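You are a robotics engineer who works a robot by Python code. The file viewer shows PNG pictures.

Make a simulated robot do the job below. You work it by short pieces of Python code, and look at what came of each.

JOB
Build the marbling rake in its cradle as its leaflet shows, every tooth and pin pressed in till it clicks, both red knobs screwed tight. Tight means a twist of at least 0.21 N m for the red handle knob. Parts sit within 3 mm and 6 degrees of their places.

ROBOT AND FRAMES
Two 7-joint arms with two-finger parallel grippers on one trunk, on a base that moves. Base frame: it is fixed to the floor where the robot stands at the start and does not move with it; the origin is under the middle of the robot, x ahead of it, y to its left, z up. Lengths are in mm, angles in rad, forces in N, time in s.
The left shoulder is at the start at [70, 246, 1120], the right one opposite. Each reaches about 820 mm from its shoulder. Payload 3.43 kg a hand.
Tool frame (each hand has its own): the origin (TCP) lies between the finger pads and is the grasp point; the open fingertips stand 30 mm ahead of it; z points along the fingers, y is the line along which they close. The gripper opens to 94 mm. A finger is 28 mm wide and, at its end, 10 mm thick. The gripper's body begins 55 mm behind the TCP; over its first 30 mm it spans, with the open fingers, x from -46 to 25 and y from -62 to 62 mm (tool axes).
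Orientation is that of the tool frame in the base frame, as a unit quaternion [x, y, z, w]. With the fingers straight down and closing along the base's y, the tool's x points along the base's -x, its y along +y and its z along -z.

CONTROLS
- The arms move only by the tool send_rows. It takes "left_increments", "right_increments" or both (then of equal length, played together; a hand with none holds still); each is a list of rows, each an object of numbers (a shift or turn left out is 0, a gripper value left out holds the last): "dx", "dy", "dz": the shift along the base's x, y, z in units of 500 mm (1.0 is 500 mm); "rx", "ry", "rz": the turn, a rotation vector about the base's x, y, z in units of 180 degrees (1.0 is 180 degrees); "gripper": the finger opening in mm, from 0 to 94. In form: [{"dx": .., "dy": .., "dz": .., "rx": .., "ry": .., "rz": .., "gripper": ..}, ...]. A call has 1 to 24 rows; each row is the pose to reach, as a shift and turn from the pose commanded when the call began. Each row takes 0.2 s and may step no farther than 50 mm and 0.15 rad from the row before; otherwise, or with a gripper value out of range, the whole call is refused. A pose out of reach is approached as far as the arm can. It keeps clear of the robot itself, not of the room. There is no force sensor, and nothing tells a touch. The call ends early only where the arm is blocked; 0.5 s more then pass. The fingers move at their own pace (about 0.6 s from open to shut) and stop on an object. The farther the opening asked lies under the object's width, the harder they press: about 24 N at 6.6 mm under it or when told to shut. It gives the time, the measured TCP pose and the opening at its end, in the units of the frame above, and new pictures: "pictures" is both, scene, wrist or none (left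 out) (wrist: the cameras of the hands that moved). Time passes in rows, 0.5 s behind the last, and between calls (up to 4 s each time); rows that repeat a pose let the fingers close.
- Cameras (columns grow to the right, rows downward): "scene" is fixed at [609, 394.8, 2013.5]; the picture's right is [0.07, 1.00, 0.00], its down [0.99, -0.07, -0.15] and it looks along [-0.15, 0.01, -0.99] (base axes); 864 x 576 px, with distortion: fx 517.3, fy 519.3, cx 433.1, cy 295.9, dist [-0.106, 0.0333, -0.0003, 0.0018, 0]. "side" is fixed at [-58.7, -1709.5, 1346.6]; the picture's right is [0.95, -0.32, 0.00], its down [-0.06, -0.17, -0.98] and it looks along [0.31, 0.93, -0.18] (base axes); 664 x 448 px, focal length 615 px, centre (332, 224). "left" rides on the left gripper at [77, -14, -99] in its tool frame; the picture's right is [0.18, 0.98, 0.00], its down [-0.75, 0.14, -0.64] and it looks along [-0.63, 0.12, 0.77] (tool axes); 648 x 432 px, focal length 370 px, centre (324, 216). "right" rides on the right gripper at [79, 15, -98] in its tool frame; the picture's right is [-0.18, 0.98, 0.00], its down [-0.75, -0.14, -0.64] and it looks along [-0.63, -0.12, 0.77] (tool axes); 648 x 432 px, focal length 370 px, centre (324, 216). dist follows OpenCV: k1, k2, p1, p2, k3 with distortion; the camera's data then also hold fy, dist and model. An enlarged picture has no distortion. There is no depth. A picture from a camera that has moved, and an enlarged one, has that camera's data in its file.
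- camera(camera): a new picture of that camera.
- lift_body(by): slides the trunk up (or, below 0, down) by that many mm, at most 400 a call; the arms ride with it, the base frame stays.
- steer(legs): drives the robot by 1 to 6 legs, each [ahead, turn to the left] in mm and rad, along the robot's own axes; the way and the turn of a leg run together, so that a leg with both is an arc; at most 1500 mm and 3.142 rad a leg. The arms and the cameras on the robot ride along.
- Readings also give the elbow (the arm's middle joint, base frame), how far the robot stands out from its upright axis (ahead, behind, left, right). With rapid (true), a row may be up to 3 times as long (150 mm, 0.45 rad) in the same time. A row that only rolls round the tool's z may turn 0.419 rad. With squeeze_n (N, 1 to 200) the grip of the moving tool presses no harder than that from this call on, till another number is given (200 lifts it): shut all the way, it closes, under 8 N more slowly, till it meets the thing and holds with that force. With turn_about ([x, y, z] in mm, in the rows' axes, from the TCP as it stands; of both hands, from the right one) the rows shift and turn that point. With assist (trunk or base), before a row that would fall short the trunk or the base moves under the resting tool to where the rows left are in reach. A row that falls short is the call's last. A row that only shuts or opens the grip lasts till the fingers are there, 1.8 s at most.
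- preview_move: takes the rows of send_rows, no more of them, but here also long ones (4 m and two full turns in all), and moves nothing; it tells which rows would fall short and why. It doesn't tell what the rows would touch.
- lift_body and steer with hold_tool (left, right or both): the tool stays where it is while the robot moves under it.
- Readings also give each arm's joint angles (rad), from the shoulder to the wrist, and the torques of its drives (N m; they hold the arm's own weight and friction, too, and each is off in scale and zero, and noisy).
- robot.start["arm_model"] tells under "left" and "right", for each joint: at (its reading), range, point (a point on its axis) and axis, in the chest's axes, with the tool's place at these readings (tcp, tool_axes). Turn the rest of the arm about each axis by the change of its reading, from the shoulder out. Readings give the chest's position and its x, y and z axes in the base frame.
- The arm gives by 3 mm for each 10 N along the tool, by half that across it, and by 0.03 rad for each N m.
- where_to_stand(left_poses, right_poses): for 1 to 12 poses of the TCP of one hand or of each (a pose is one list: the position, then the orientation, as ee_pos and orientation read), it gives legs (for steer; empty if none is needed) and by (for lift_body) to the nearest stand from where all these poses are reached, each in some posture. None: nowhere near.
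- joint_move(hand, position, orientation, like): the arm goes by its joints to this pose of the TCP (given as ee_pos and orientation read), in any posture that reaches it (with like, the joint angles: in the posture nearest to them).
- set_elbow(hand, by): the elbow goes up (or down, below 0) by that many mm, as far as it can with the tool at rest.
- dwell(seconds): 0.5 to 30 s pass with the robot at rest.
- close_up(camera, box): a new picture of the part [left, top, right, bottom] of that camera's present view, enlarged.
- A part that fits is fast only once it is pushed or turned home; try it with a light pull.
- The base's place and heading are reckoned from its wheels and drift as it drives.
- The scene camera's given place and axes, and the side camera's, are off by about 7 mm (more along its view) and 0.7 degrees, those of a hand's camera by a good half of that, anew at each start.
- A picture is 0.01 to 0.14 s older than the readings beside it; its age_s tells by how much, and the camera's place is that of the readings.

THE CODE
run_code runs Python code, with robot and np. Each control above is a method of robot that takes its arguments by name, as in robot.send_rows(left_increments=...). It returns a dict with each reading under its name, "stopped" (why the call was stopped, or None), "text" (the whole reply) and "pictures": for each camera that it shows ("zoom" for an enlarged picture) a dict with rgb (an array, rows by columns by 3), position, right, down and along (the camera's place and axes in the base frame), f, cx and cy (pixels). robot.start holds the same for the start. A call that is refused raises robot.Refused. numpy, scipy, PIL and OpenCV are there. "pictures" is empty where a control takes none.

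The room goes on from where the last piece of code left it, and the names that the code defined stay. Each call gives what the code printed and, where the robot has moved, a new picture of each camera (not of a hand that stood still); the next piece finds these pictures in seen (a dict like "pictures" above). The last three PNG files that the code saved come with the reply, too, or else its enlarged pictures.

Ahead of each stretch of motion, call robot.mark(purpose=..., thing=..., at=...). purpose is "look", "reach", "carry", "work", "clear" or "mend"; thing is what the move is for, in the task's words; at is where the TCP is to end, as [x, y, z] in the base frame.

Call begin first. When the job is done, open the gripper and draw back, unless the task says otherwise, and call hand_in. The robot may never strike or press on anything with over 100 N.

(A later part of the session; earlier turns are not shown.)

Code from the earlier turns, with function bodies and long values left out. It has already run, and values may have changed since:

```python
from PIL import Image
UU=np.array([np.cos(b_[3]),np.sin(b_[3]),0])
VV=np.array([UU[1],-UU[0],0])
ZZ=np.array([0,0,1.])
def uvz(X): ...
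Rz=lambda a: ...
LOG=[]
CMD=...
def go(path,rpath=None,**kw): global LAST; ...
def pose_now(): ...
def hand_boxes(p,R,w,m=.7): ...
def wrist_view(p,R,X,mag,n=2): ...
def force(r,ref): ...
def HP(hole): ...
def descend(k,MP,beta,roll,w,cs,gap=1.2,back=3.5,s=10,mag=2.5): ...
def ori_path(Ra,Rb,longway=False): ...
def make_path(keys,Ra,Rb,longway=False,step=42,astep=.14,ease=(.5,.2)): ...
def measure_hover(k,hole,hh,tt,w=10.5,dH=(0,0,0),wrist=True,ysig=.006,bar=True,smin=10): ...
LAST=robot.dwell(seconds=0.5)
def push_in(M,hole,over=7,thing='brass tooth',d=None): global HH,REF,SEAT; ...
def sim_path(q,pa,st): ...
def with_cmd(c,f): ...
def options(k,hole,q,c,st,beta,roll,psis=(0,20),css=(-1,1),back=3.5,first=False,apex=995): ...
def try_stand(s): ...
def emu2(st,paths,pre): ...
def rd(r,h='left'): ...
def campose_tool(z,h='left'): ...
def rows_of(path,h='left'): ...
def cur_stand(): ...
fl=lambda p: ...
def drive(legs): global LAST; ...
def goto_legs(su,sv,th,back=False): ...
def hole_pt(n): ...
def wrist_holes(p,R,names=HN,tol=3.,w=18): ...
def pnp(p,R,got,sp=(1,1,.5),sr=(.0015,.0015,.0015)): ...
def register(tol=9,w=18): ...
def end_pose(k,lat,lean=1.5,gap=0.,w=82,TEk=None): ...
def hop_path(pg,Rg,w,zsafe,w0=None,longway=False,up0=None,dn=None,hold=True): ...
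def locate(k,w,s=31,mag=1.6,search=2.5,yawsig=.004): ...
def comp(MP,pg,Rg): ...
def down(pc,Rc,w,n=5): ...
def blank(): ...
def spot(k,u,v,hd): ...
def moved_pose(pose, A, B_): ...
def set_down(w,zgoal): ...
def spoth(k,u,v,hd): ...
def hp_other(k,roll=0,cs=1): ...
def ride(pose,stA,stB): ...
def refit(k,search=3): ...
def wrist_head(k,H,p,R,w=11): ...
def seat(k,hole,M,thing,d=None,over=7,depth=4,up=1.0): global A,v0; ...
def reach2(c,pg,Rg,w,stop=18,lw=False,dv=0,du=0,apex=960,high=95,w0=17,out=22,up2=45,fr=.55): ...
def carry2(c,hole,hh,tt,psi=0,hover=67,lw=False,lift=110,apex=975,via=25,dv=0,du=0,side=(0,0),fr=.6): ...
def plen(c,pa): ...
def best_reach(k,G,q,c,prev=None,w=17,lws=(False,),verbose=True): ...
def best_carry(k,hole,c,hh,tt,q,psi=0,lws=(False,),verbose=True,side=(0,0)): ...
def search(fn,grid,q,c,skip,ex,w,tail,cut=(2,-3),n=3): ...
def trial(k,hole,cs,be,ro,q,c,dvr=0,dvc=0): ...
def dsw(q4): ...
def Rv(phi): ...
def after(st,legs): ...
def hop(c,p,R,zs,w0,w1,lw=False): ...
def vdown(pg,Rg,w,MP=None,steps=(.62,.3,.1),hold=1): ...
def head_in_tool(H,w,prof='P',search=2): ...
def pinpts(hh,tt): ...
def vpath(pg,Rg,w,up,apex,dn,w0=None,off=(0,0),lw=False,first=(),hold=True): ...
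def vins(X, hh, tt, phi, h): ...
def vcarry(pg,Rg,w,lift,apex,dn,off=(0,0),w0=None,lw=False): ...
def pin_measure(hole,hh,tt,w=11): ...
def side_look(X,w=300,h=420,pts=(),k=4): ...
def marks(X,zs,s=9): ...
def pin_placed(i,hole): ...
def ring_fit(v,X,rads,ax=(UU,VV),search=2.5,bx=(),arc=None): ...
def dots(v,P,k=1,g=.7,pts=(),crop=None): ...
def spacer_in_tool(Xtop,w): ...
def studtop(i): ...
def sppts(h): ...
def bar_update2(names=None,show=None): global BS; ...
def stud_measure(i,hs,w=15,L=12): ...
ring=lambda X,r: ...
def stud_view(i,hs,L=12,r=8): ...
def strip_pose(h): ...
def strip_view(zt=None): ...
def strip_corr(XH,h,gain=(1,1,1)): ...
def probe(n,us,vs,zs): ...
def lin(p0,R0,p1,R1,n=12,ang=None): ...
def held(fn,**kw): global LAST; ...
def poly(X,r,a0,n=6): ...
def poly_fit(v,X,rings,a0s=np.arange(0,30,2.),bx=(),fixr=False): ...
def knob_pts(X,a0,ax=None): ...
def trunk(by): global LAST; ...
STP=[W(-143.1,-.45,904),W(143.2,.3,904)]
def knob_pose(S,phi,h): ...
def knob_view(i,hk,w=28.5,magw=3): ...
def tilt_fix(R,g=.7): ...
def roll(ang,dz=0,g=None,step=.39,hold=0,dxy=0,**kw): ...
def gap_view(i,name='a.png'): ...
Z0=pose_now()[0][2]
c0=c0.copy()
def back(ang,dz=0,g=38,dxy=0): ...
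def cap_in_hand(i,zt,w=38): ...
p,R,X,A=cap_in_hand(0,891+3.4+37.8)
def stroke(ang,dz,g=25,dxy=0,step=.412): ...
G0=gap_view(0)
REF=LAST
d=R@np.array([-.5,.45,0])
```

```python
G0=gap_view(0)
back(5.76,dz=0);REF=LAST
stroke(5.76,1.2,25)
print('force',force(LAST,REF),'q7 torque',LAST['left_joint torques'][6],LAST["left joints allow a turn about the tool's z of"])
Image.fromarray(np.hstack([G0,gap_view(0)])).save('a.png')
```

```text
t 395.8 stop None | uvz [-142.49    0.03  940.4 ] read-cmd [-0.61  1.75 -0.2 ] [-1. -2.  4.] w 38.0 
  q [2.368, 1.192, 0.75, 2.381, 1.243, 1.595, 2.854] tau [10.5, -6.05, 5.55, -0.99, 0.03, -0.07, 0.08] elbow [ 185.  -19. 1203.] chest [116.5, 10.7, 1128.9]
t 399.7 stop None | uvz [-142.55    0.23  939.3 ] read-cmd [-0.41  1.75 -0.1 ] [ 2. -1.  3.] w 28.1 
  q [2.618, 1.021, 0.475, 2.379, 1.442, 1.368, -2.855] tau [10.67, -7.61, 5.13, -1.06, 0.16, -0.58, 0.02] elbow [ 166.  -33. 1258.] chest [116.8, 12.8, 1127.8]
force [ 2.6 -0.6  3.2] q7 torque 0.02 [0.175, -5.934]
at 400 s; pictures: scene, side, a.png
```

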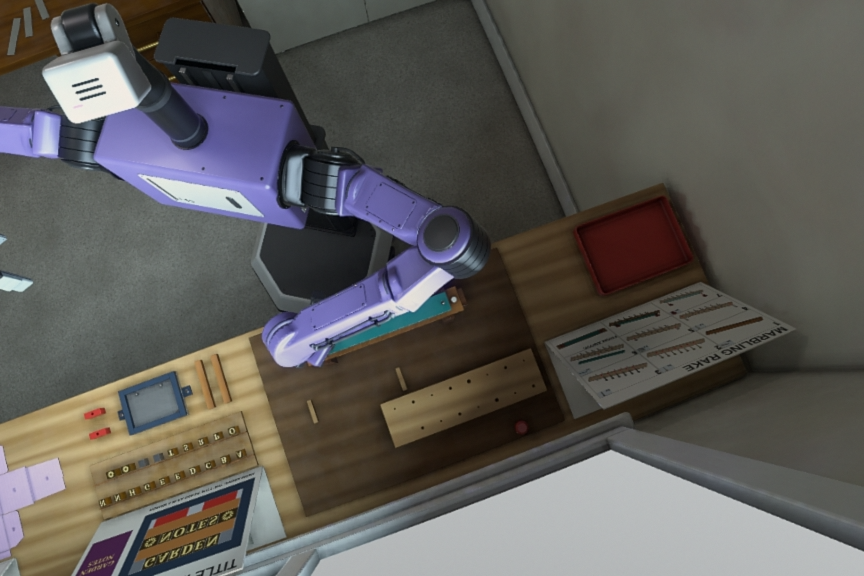

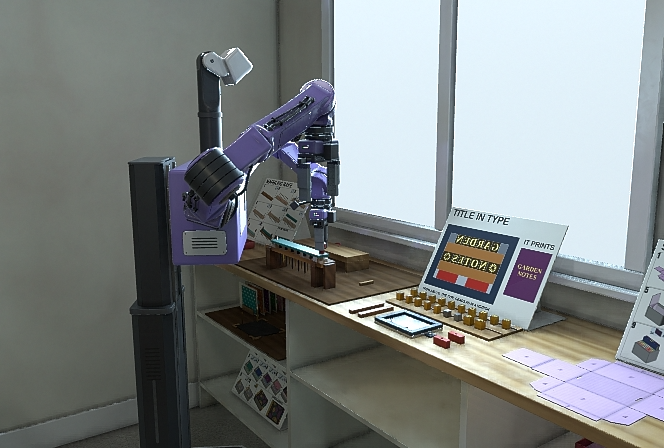

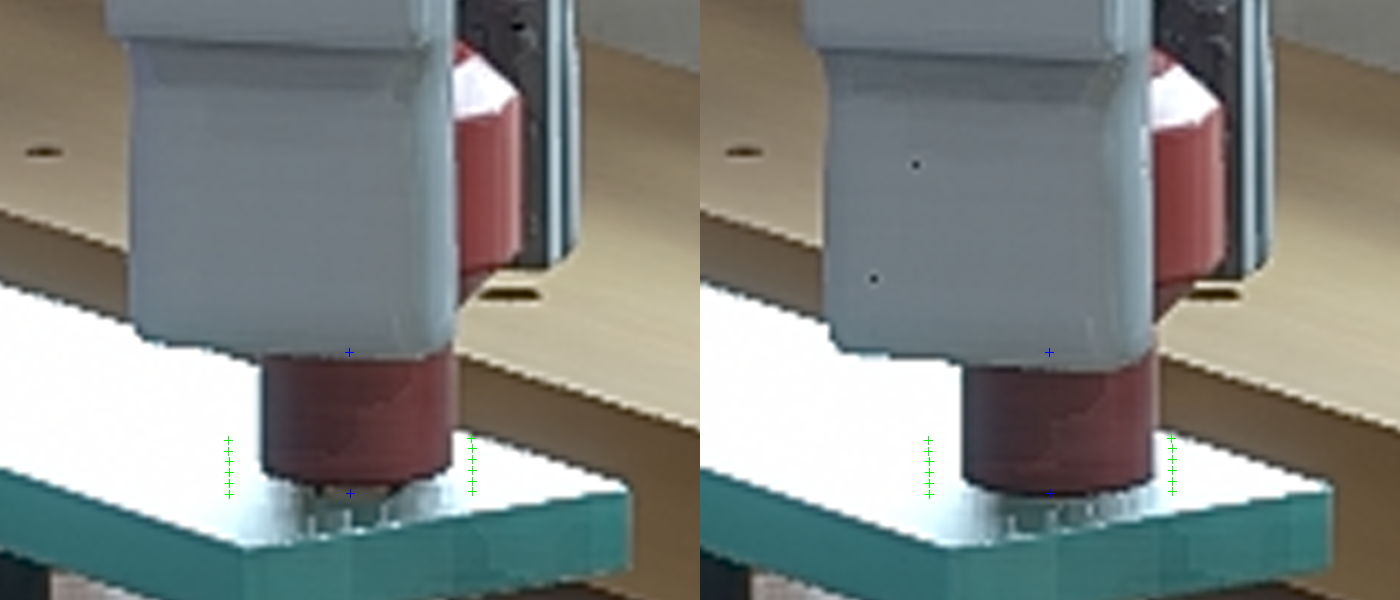

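```python
G0=gap_view(0)
back(5.76,dz=0);REF=LAST;T0=[LAST['left_joint torques'][6]]
stroke(4.1,.65,26.2)
print('force',force(LAST,REF),'q7 torque',LAST['left_joint torques'][6],'w',LAST['left_gripper_width'])
if abs(LAST['left_joint torques'][6]-.03)<.08:
    roll(1.66,.27,step=.415)
    print('force',force(LAST,REF),'q7 torque',LAST['left_joint torques'][6],'w',LAST['left_gripper_width'])
Image.fromarray(np.hstack([G0,gap_view(0)])).save('a.png')
```

```text
t 403.6 stop None | uvz [-142.61    0.42  939.  ] read-cmd [-0.21  1.75 -0.4 ] [ 0. -5. -1.] w 38.2 
  q [2.335, 1.199, 0.775, 2.382, 1.222, 1.6, 2.854] tau [10.56, -5.9, 5.82, -0.77, 0.08, 0.01, 0.1] elbow [ 188.  -21. 1201.] chest [117.4, 11.9, 1128.5]
t 406.7 stop None | uvz [-143.05    0.49  937.7 ] read-cmd [-0.01  1.35 -1.05] [ 2.  1. -3.] w 28.3 
  q [2.546, 1.075, 0.543, 2.375, 1.377, 1.431, -1.21] tau [10.99, -7.01, 4.5, -1.28, -0.43, 0.0, 0.03] elbow [ 174.  -28. 1240.] chest [116.9, 11.5, 1128.5]
force [-1.8 -2.1  3.6] q7 torque 0.03 w 28.3
t 408.1 stop None | uvz [-142.7     0.39  936.8 ] read-cmd [-0.21  1.65 -1.68] [5. 0. 1.] w 28.3 
  q [2.606, 1.025, 0.478, 2.377, 1.431, 1.37, -2.857] tau [11.14, -7.9, 5.25, -1.08, 0.02, -0.17, 0.01] elbow [ 166.  -31. 1255.] chest [117.5, 12.1, 1128.5]
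force [ 0.2 -0.8  1.7] q7 torque 0.01 w 28.3
at 408 s; pictures: scene, side, a.png
```

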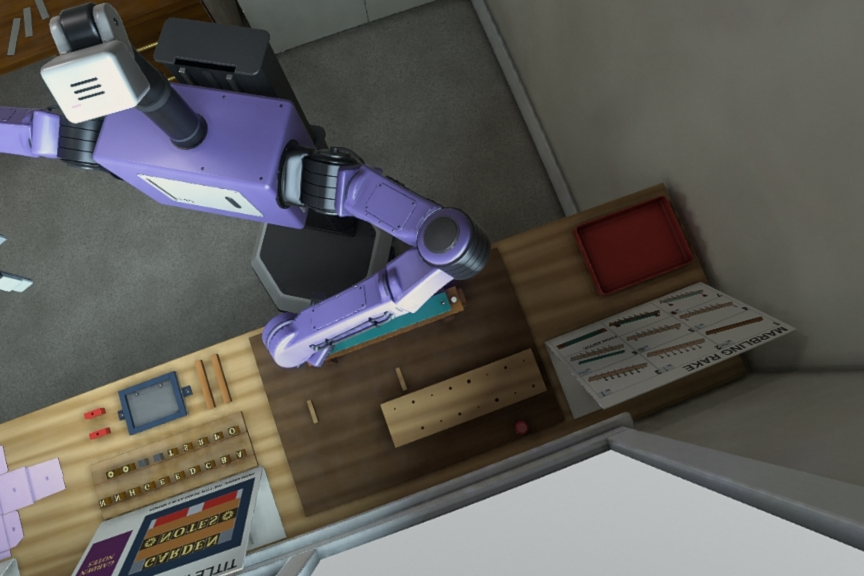

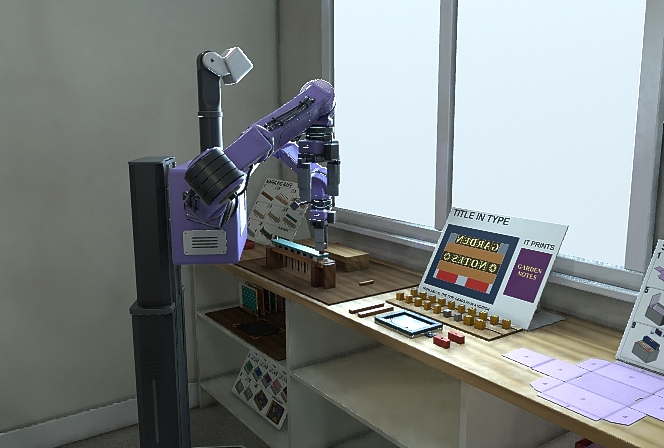

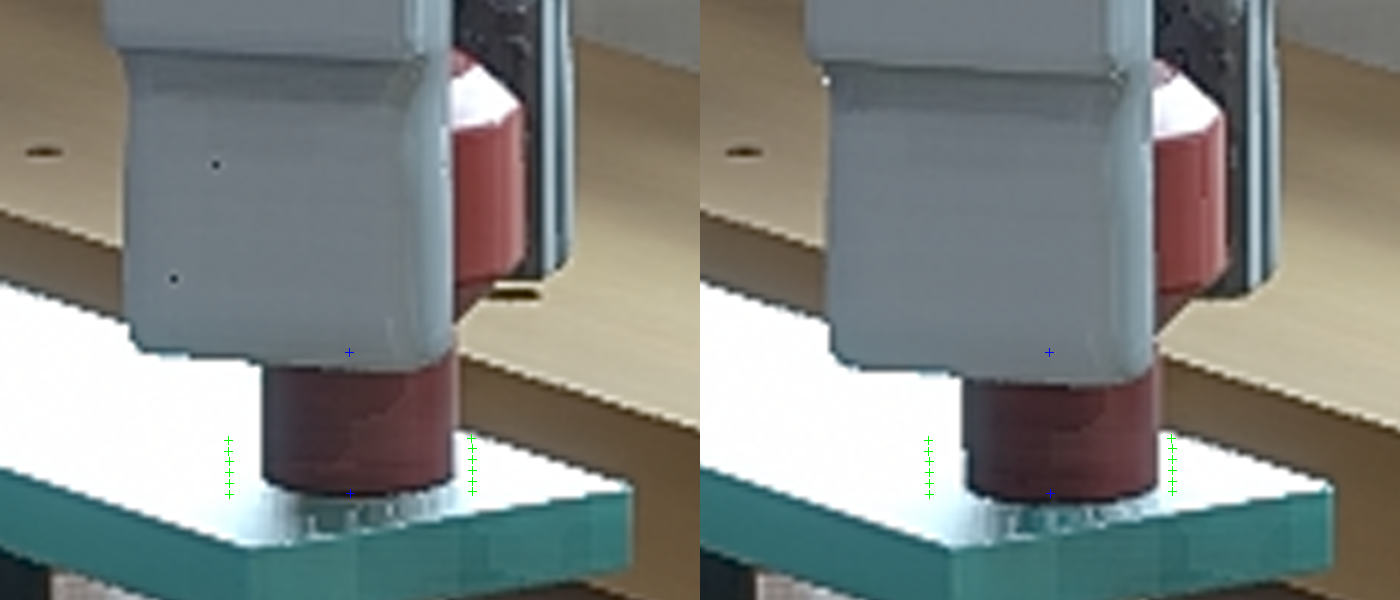

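```python
G0=gap_view(0)
back(5.76,dz=0);REF=LAST
stroke(1.6,.25,26.2);tot=1.6
def tq(): return LAST['left_joint torques'][6]
print('>>',tot,'torque',tq(),'w',LAST['left_gripper_width'])
while tq()>-.05 and tot<5.1:
    roll(.6,.08);tot+=.6;print('>>',round(tot,2),'torque',tq(),'w',LAST['left_gripper_width'],'force',force(LAST,REF))
p,R,X,A=cap_in_hand(0,891+37.8,28.5)
Image.fromarray(np.hstack([A,gap_view(0)])).save('a.png')
```

```text
t 412.0 stop None | uvz [-142.96    0.21  937.3 ] read-cmd [-0.31  1.35 -1.18] [ 3. -4.  4.] w 37.4 
  q [2.344, 1.192, 0.764, 2.381, 1.227, 1.593, 2.861] tau [10.46, -6.46, 5.64, -0.77, 0.03, -0.07, 0.09] elbow [ 186.  -22. 1200.] chest [117.4, 11.9, 1128.5]
t 413.7 stop None | uvz [-142.86    0.55  937.  ] read-cmd [-0.01  1.55 -1.23] [-4.  3.  5.] w 28.5 
  q [2.436, 1.154, 0.663, 2.377, 1.288, 1.527, 1.271] tau [11.11, -7.64, 5.44, -0.83, -0.04, -0.1, 0.02] elbow [ 182.  -24. 1217.] chest [117.4, 11.9, 1128.5]
>> 1.6 torque 0.02 w 28.5
t 414.7 stop None | uvz [-142.95    0.52  936.8 ] read-cmd [-0.01  1.45 -1.35] [-3.  4.  5.] w 28.5 
  q [2.466, 1.133, 0.63, 2.374, 1.314, 1.503, 0.679] tau [10.65, -7.55, 5.08, -0.78, 0.0, -0.29, -0.06] elbow [ 178.  -25. 1220.] chest [117.2, 12.0, 1128.5]
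>> 2.2 torque -0.06 w 28.5 force [ 0.9 -0.5  2.4]
cap [-143.13    0.26  928.8 ] in tool [-0.88  0.31  8.27] flat error -2.7794709558572066 tilt [ 3.92 -4.3   0.  ]
at 415 s; pictures: scene, left, side, a.png
```

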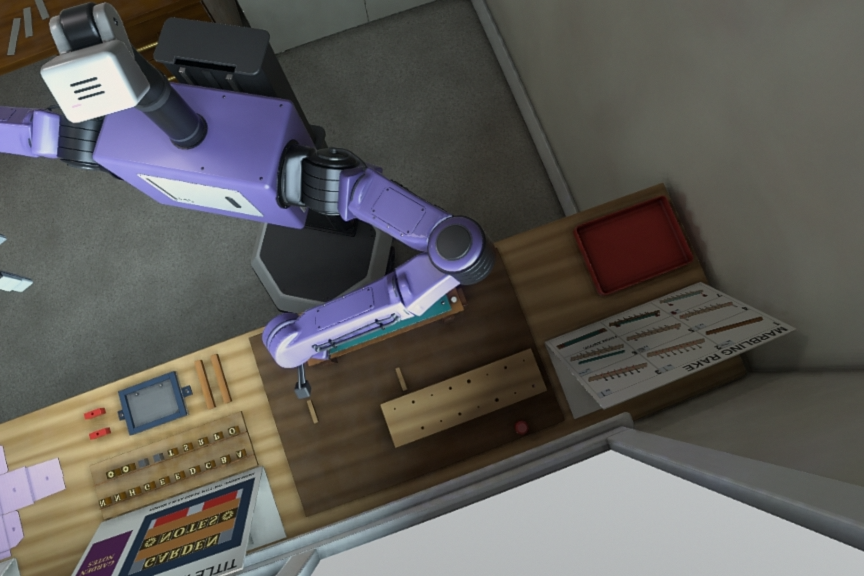

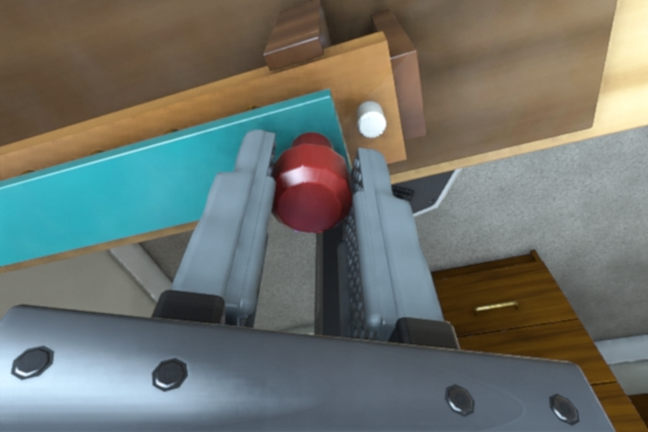

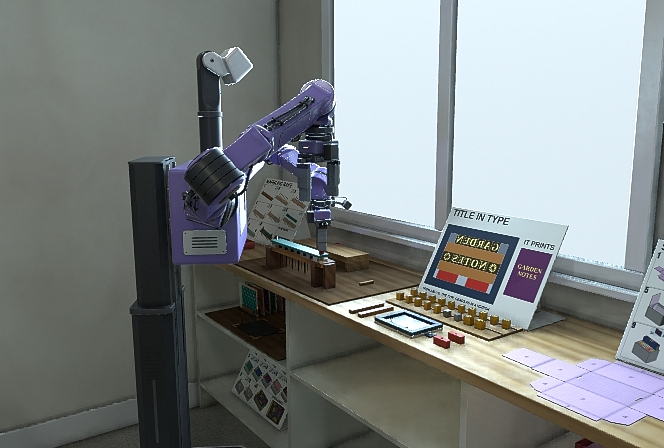

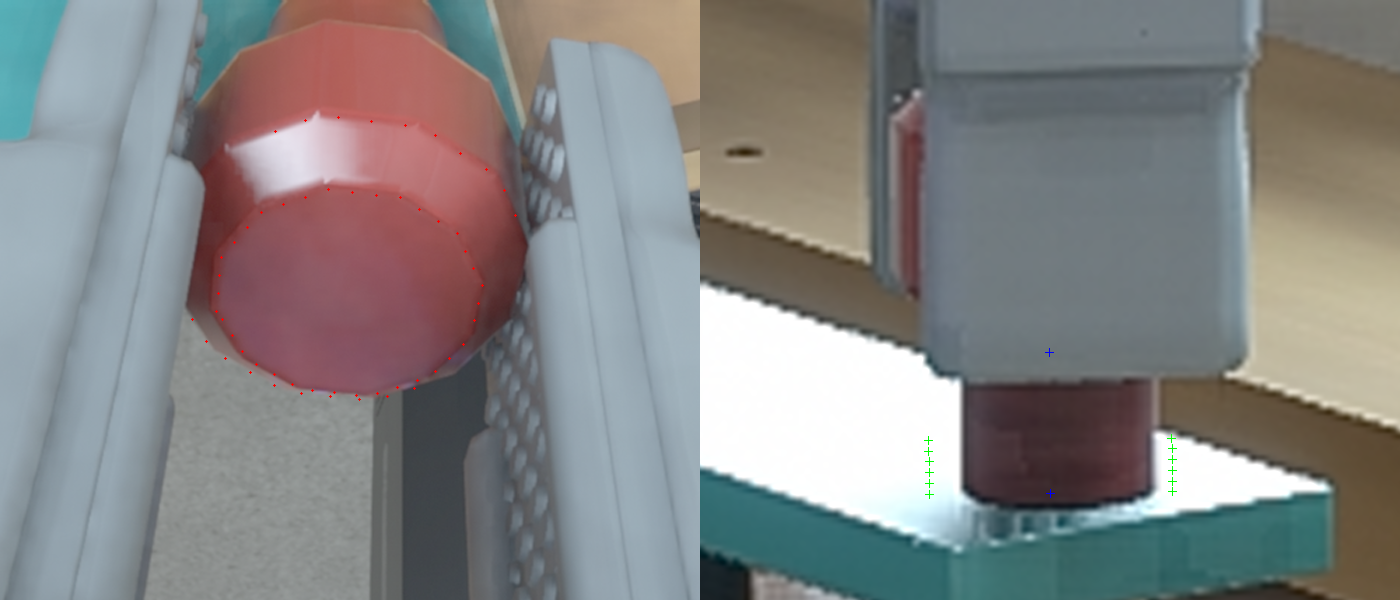

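```python
roll(.2,.02,g=23);tot+=.2;print('>>',round(tot,2),'torque',tq(),'w',LAST['left_gripper_width'],'force',force(LAST,REF))
p,R,X,A=cap_in_hand(0,891+37.8,28.5)
Image.fromarray(np.hstack([A,gap_view(0)])).save('a.png')
```

```text
t 415.6 stop None | uvz [-142.95    0.52  936.8 ] read-cmd [-0.01  1.45 -1.33] [-3.  4. 12.] w 28.2 
  q [2.477, 1.126, 0.62, 2.374, 1.321, 1.496, 0.487] tau [10.91, -7.63, 5.62, -0.93, -0.08, -0.17, -0.11] elbow [ 176.  -25. 1227.] chest [117.4, 12.0, 1128.5]
>> 2.4 torque -0.11 w 28.2 force [ 0.2 -0.6  0.2]
cap [-142.68    0.5   928.8 ] in tool [-0.59  0.38  7.97] flat error -8.602862655150233 tilt [ 2.6  -4.68  0.  ]
at 416 s; pictures: scene, left, side, a.png
```

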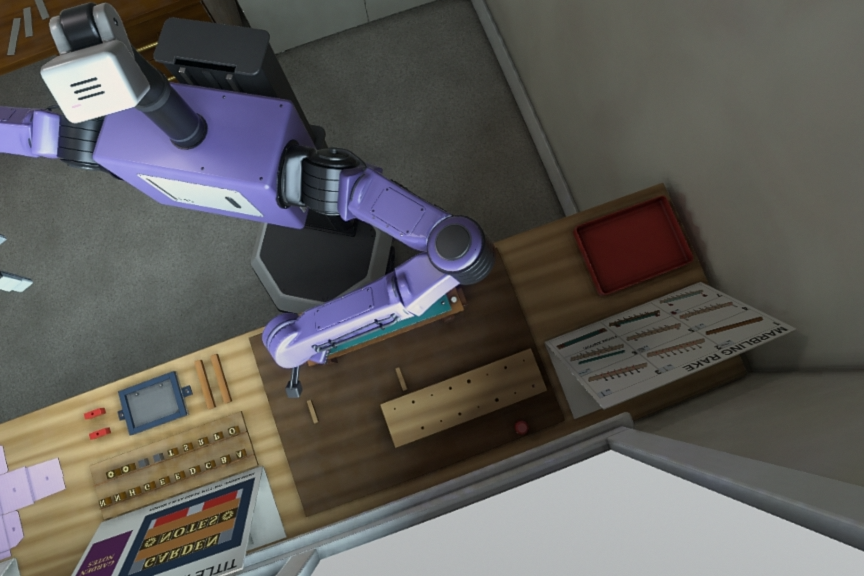

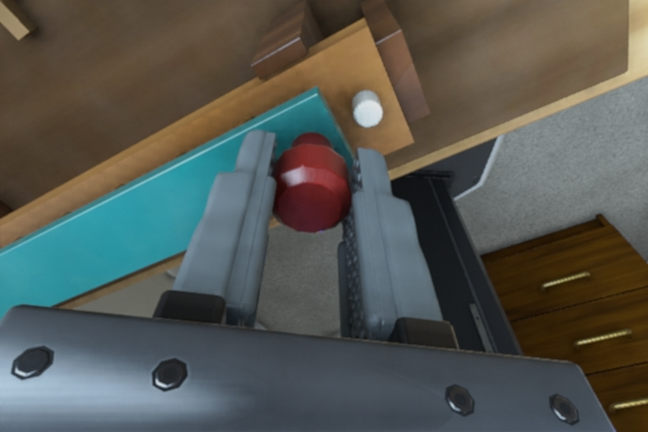

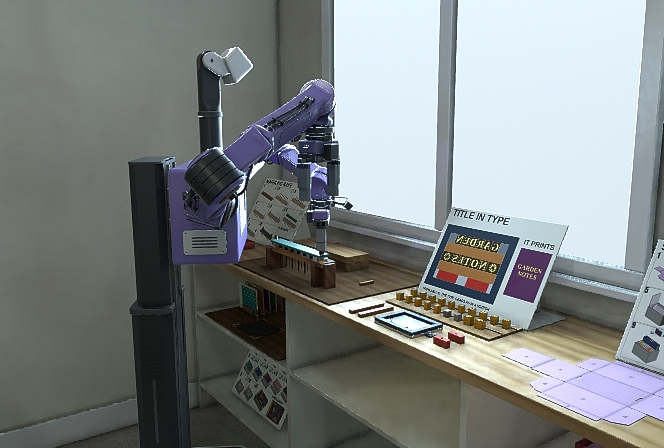

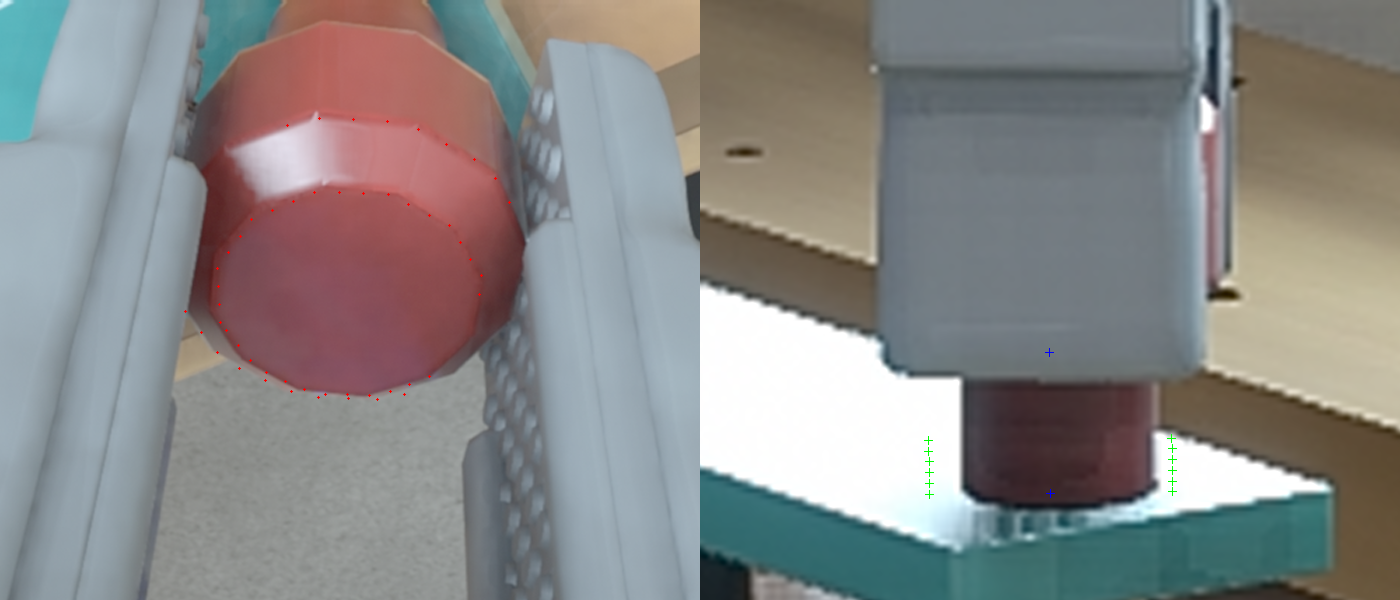

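```python
for a in (.4,.3,.2,.2):
    if tq()<-.29: break
    roll(a,a*.15,step=.415);tot+=a;print('>>',round(tot,2),'torque',tq(),'w',LAST['left_gripper_width'],'force',force(LAST,REF))
p,R,X,A=cap_in_hand(0,891+37.8,28.5)
Image.fromarray(np.hstack([A,gap_view(0)])).save('a.png')
```

```text
t 416.5 stop None | uvz [-143.27    0.53  936.8 ] read-cmd [ 0.09  1.15 -1.27] [0. 4. 9.] w 28.8 
  q [2.496, 1.11, 0.599, 2.374, 1.337, 1.478, 0.089] tau [11.55, -7.79, 5.42, -0.89, -0.09, -0.13, -0.11] elbow [ 176.  -22. 1229.] chest [117.4, 11.9, 1128.5]
>> 2.8 torque -0.11 w 28.8 force [-0.2 -0.5  0. ]
t 417.3 stop None | uvz [-143.44    1.11  936.6 ] read-cmd [ 0.69  1.15 -1.42] [ 4.  5. 11.] w 28.3 
  q [2.506, 1.098, 0.585, 2.374, 1.347, 1.464, -0.202] tau [10.58, -7.95, 5.08, -0.85, -0.08, -0.25, -0.18] elbow [ 175.  -25. 1233.] chest [117.2, 11.9, 1128.5]
>> 3.1 torque -0.18 w 28.3 force [ 0.5 -0.7  2.3]
t 418.1 stop None | uvz [-142.26    2.72  937.6 ] read-cmd [ 1.89  2.75 -0.39] [4. 4. 9.] w 28.7 
  q [2.52, 1.094, 0.571, 2.374, 1.353, 1.461, -0.405] tau [12.43, -8.03, 5.79, -1.5, -0.22, -0.18, -0.14] elbow [ 174.  -28. 1236.] chest [117.5, 12.0, 1128.5]
>> 3.3 torque -0.14 w 28.7 force [-0.6 -1.4 -1.7]
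t 419.0 stop None | uvz [-142.25    3.03  937.9 ] read-cmd [ 2.19  2.85 -0.06] [-4.  4.  5.] w 28.5 
  q [2.532, 1.096, 0.559, 2.375, 1.36, 1.45, -0.611] tau [11.79, -6.97, 5.76, -1.34, -0.02, -0.1, -0.01] elbow [ 175.  -27. 1235.] chest [117.5, 12.1, 1128.5]
>> 3.5 torque -0.01 w 28.5 force [-0.5 -0.6 -1.6]
cap [-143.24    0.22  928.8 ] in tool [0.12 2.24 8.27] flat error 4.452939770468106 tilt [ 5.38 -3.78  0.  ]
at 419 s; pictures: scene, left, side, a.png
```

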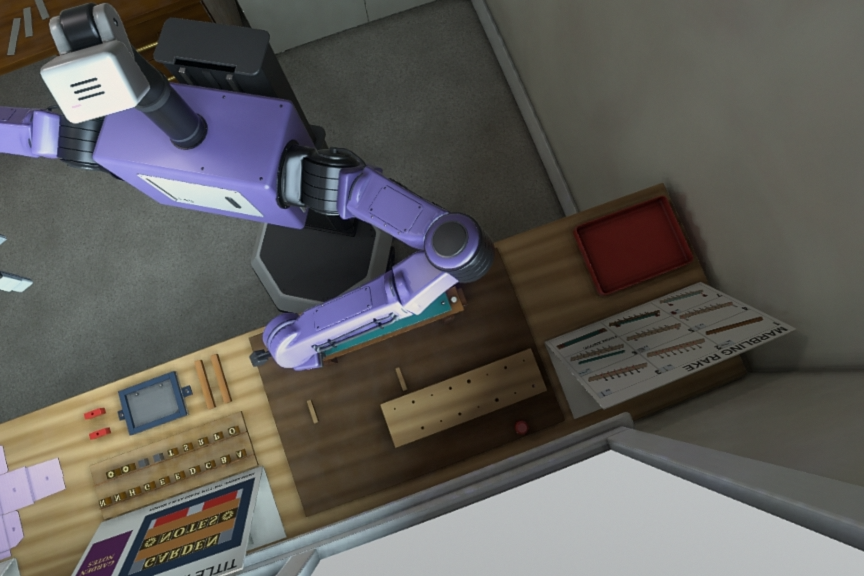

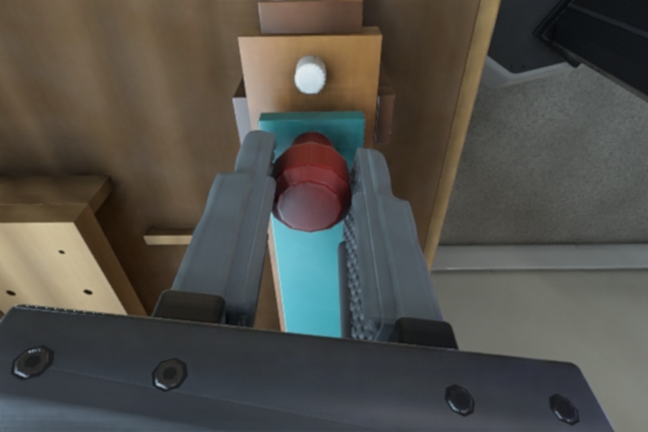

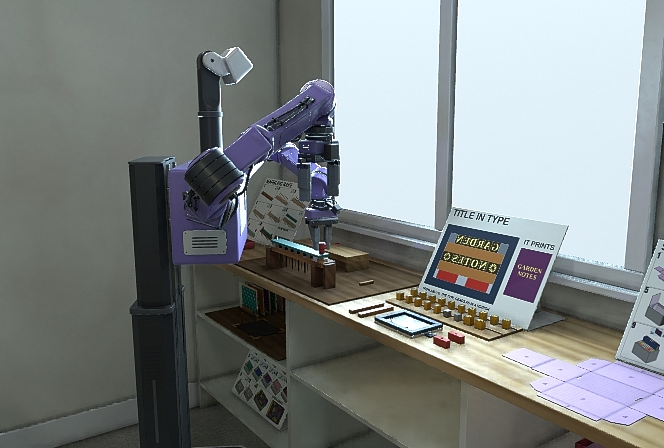

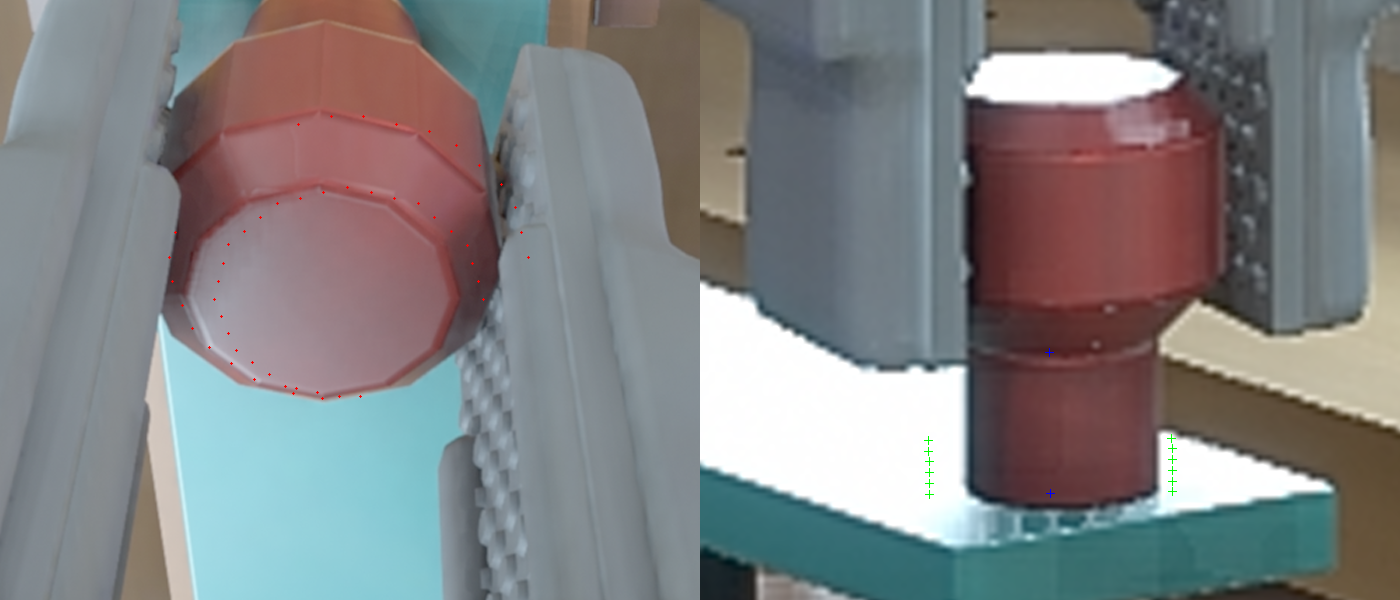

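```python
r=robot.camera(camera='side');print(r['text'][:600]);print([k for k in r])
for L in LOG[-9:]: print(L['t'],L['left_joint angles'][6],L['left_joint torques'][6],L['left_gripper_width'])
```

```text
taken
['stopped', 'text', 'taken', 'pictures']
408.1 -2.857 0.01 28.3
412.0 2.861 0.09 37.4
413.7 1.271 0.02 28.5
414.7 0.679 -0.06 28.5
415.6 0.487 -0.11 28.2
416.5 0.089 -0.11 28.8
417.3 -0.202 -0.18 28.3
418.1 -0.405 -0.14 28.7
419.0 -0.611 -0.01 28.5
at 419 s; pictures: none, as the robot has not moved
```

```python
def cap_angle(w=28.5,zt=891+37.8):
    p,R=pose_now();X=p+R@np.array([-.4,.35,0]);X[2]=zt;vw=wrist_view(p,R,X,3,6);ph=np.degrees(np.arctan2(R[:,0]@VV,R[:,0]@UU))
    X,a0,rr,P=poly_fit(vw,X,[(10.9,0),(15,-4.0)],a0s=np.arange(0,30,5.),bx=hand_boxes(p,R,w),fixr=True)
    print('heading',round(ph,1),'knob vertex',round(a0,1),'lag',round(-((a0-ph)%30-15),1),'in tool',R.T@(X-p))
    return dots(vw,P[::3],1.4,.55,(),(X,600,600))
A=cap_angle()
c0,Rc=CMD['left'];c0=c0.copy()
go([(c0,Rc,0),(c0,Rc@Rz(.22),0)],squeeze_n=200);print('>> torque',tq(),'w',LAST['left_gripper_width'],'force',force(LAST,REF))
B_=cap_angle()
Image.fromarray(np.hstack([A,B_])).save('a.png')
```

```text
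heading -168.5 knob vertex 1.9 lag -5.4 in tool [-0.21  0.25  8.26]
t 420.3 stop None | uvz [-141.09    0.56  938.  ] read-cmd [-0.51  3.25  0.04] [-2.  3. 17.] w 28.1 
  q [2.543, 1.091, 0.546, 2.377, 1.365, 1.443, -0.819] tau [11.61, -6.96, 5.45, -0.71, -0.28, -0.35, -0.23] elbow [ 177.  -27. 1236.] chest [117.3, 11.9, 1128.5]
>> torque -0.23 w 28.1 force [ 0.7 -1.3  1.2]
heading -156.5 knob vertex 4.7 lag 3.7 in tool [0.54 0.35 8.31]
at 420 s; pictures: scene, left, side, a.png
```

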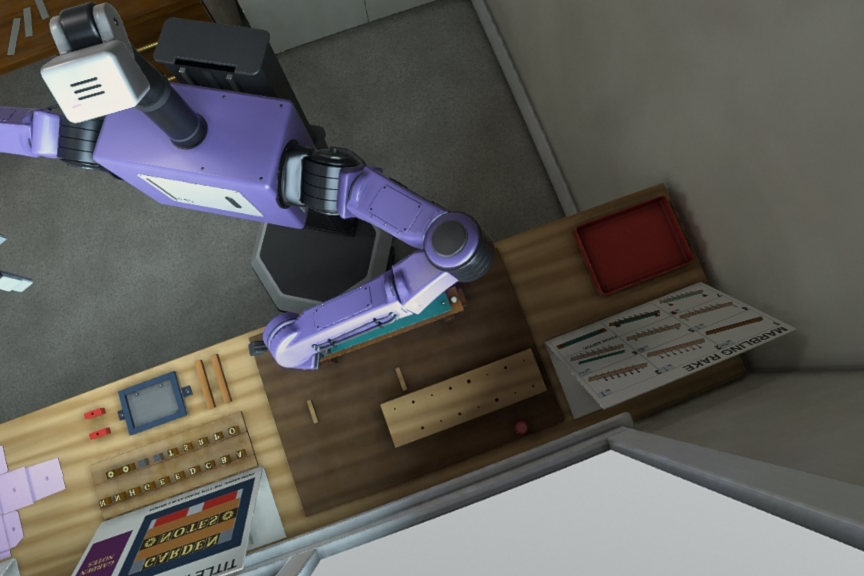

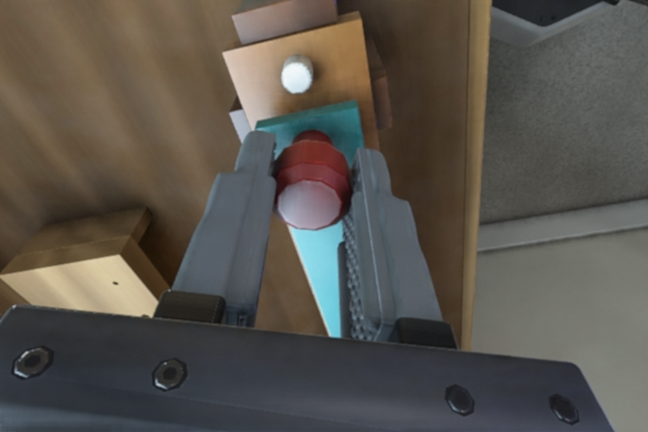

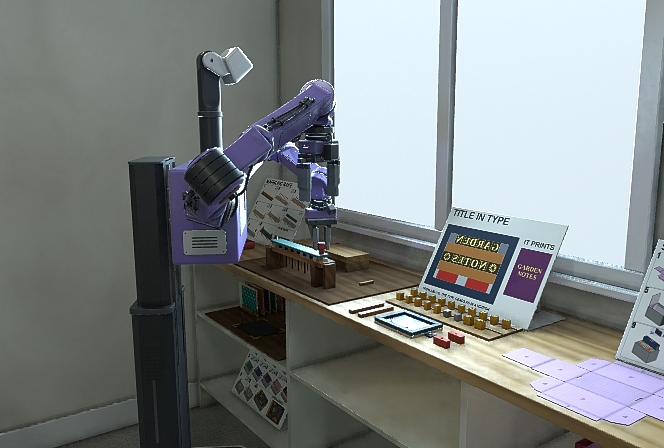

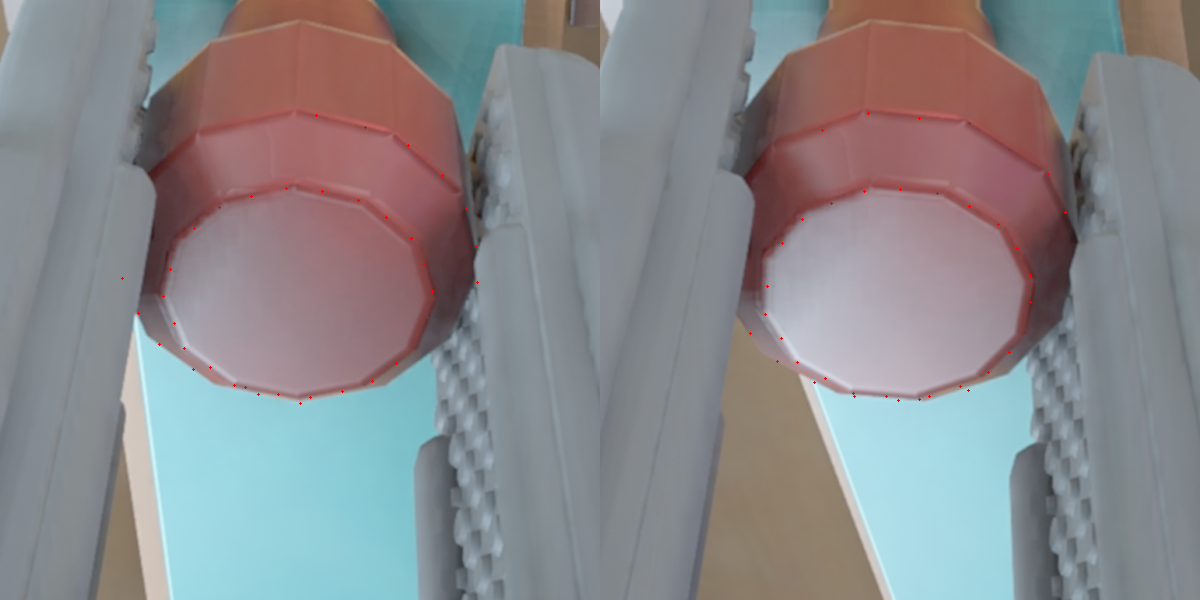

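```python
c0,Rc=CMD['left'];c0=c0.copy()
go([(c0,Rc@Rz(.07),0)]);print('>> torque',tq(),'w',LAST['left_gripper_width'],'force',force(LAST,REF))
B_=cap_angle()
Image.fromarray(np.hstack([B_,gap_view(0)])).save('a.png')
```

```text
t 420.9 stop None | uvz [-141.18    0.53  938.  ] read-cmd [-0.51  3.15  0.04] [-1.  1. 19.] w 28.3 
  q [2.546, 1.087, 0.545, 2.379, 1.367, 1.44, -0.887] tau [11.64, -8.17, 5.44, -1.0, -0.19, -0.3, -0.22] elbow [ 176.  -25. 1239.] chest [117.3, 11.9, 1128.5]
>> torque -0.22 w 28.3 force [ 0.4 -1.2  0.7]
heading -152.6 knob vertex 7.0 lag 5.4 in tool [-0.1   0.29  8.97]
at 421 s; pictures: scene, left, side, a.png
```

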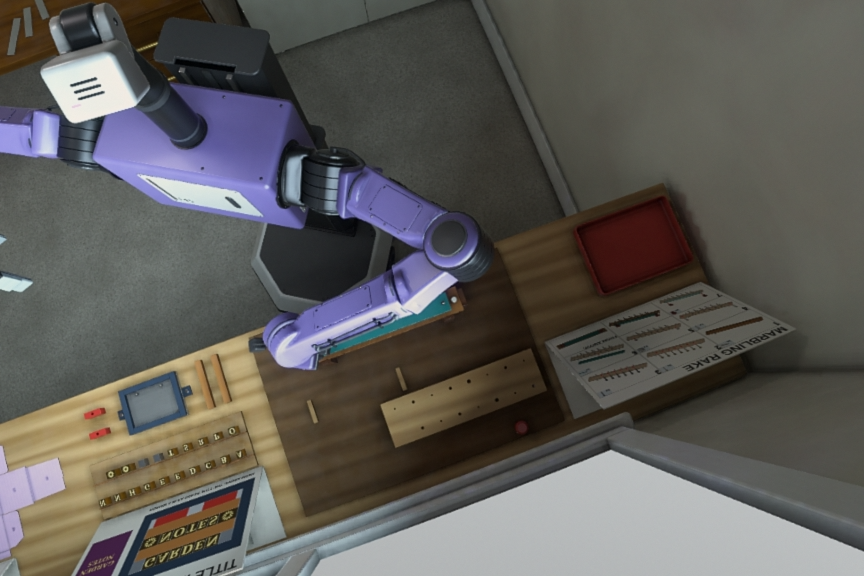

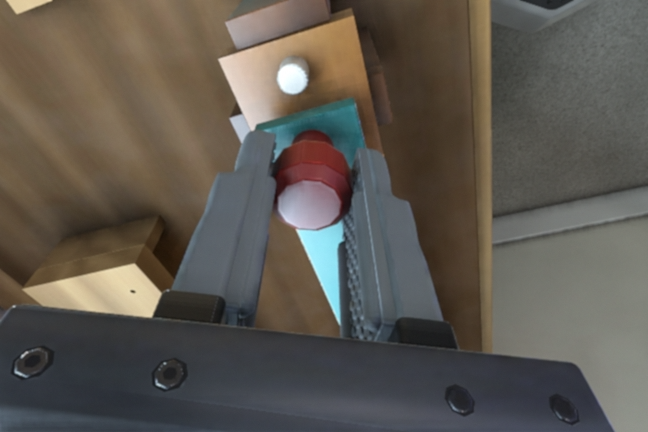

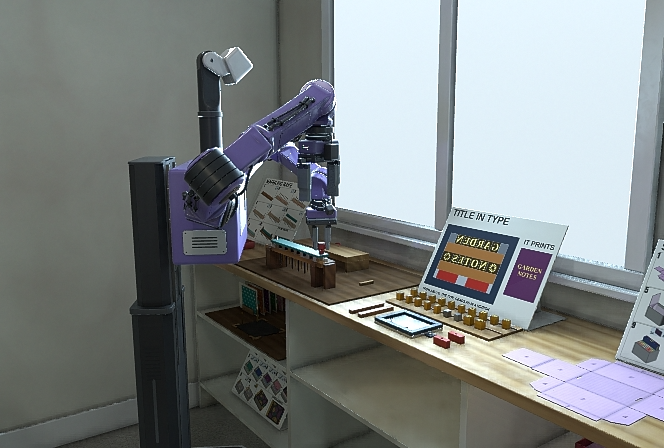

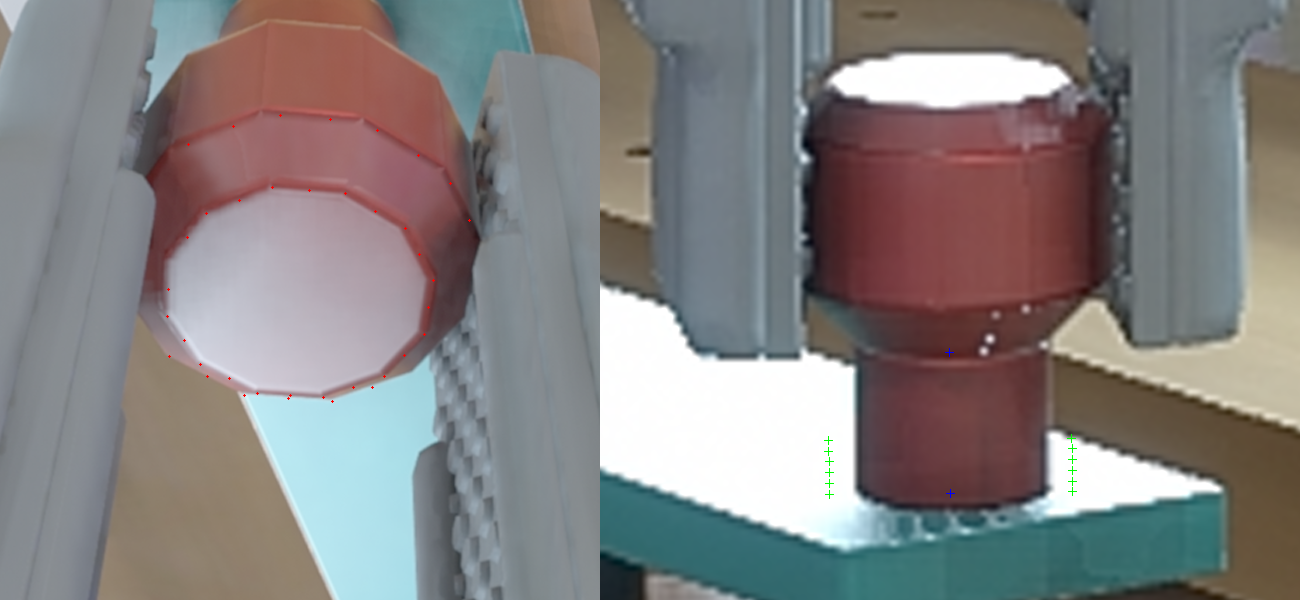

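```python
roll(.58,0,g=0,step=.3);print('>> torque',tq(),'w',LAST['left_gripper_width'],'force',force(LAST,REF))
B_=cap_angle()
Image.fromarray(np.hstack([B_,gap_view(0)])).save('a.png')
```

```text
t 422.0 stop None | uvz [-141.43    1.71  937.3 ] read-cmd [ 0.69  3.25 -0.66] [ 1. -0. 11.] w 28.6 
  q [2.569, 1.07, 0.518, 2.381, 1.386, 1.415, -1.464] tau [10.93, -7.26, 4.68, -0.15, 0.27, 0.21, -0.21] elbow [ 172.  -32. 1244.] chest [117.9, 11.8, 1128.5]
>> torque -0.21 w 28.6 force [-1.1  1.4  0.9]
heading -119.0 knob vertex 8.6 lag 7.4 in tool [0.41 0.22 8.49]
at 422 s; pictures: scene, left, side, a.png
```

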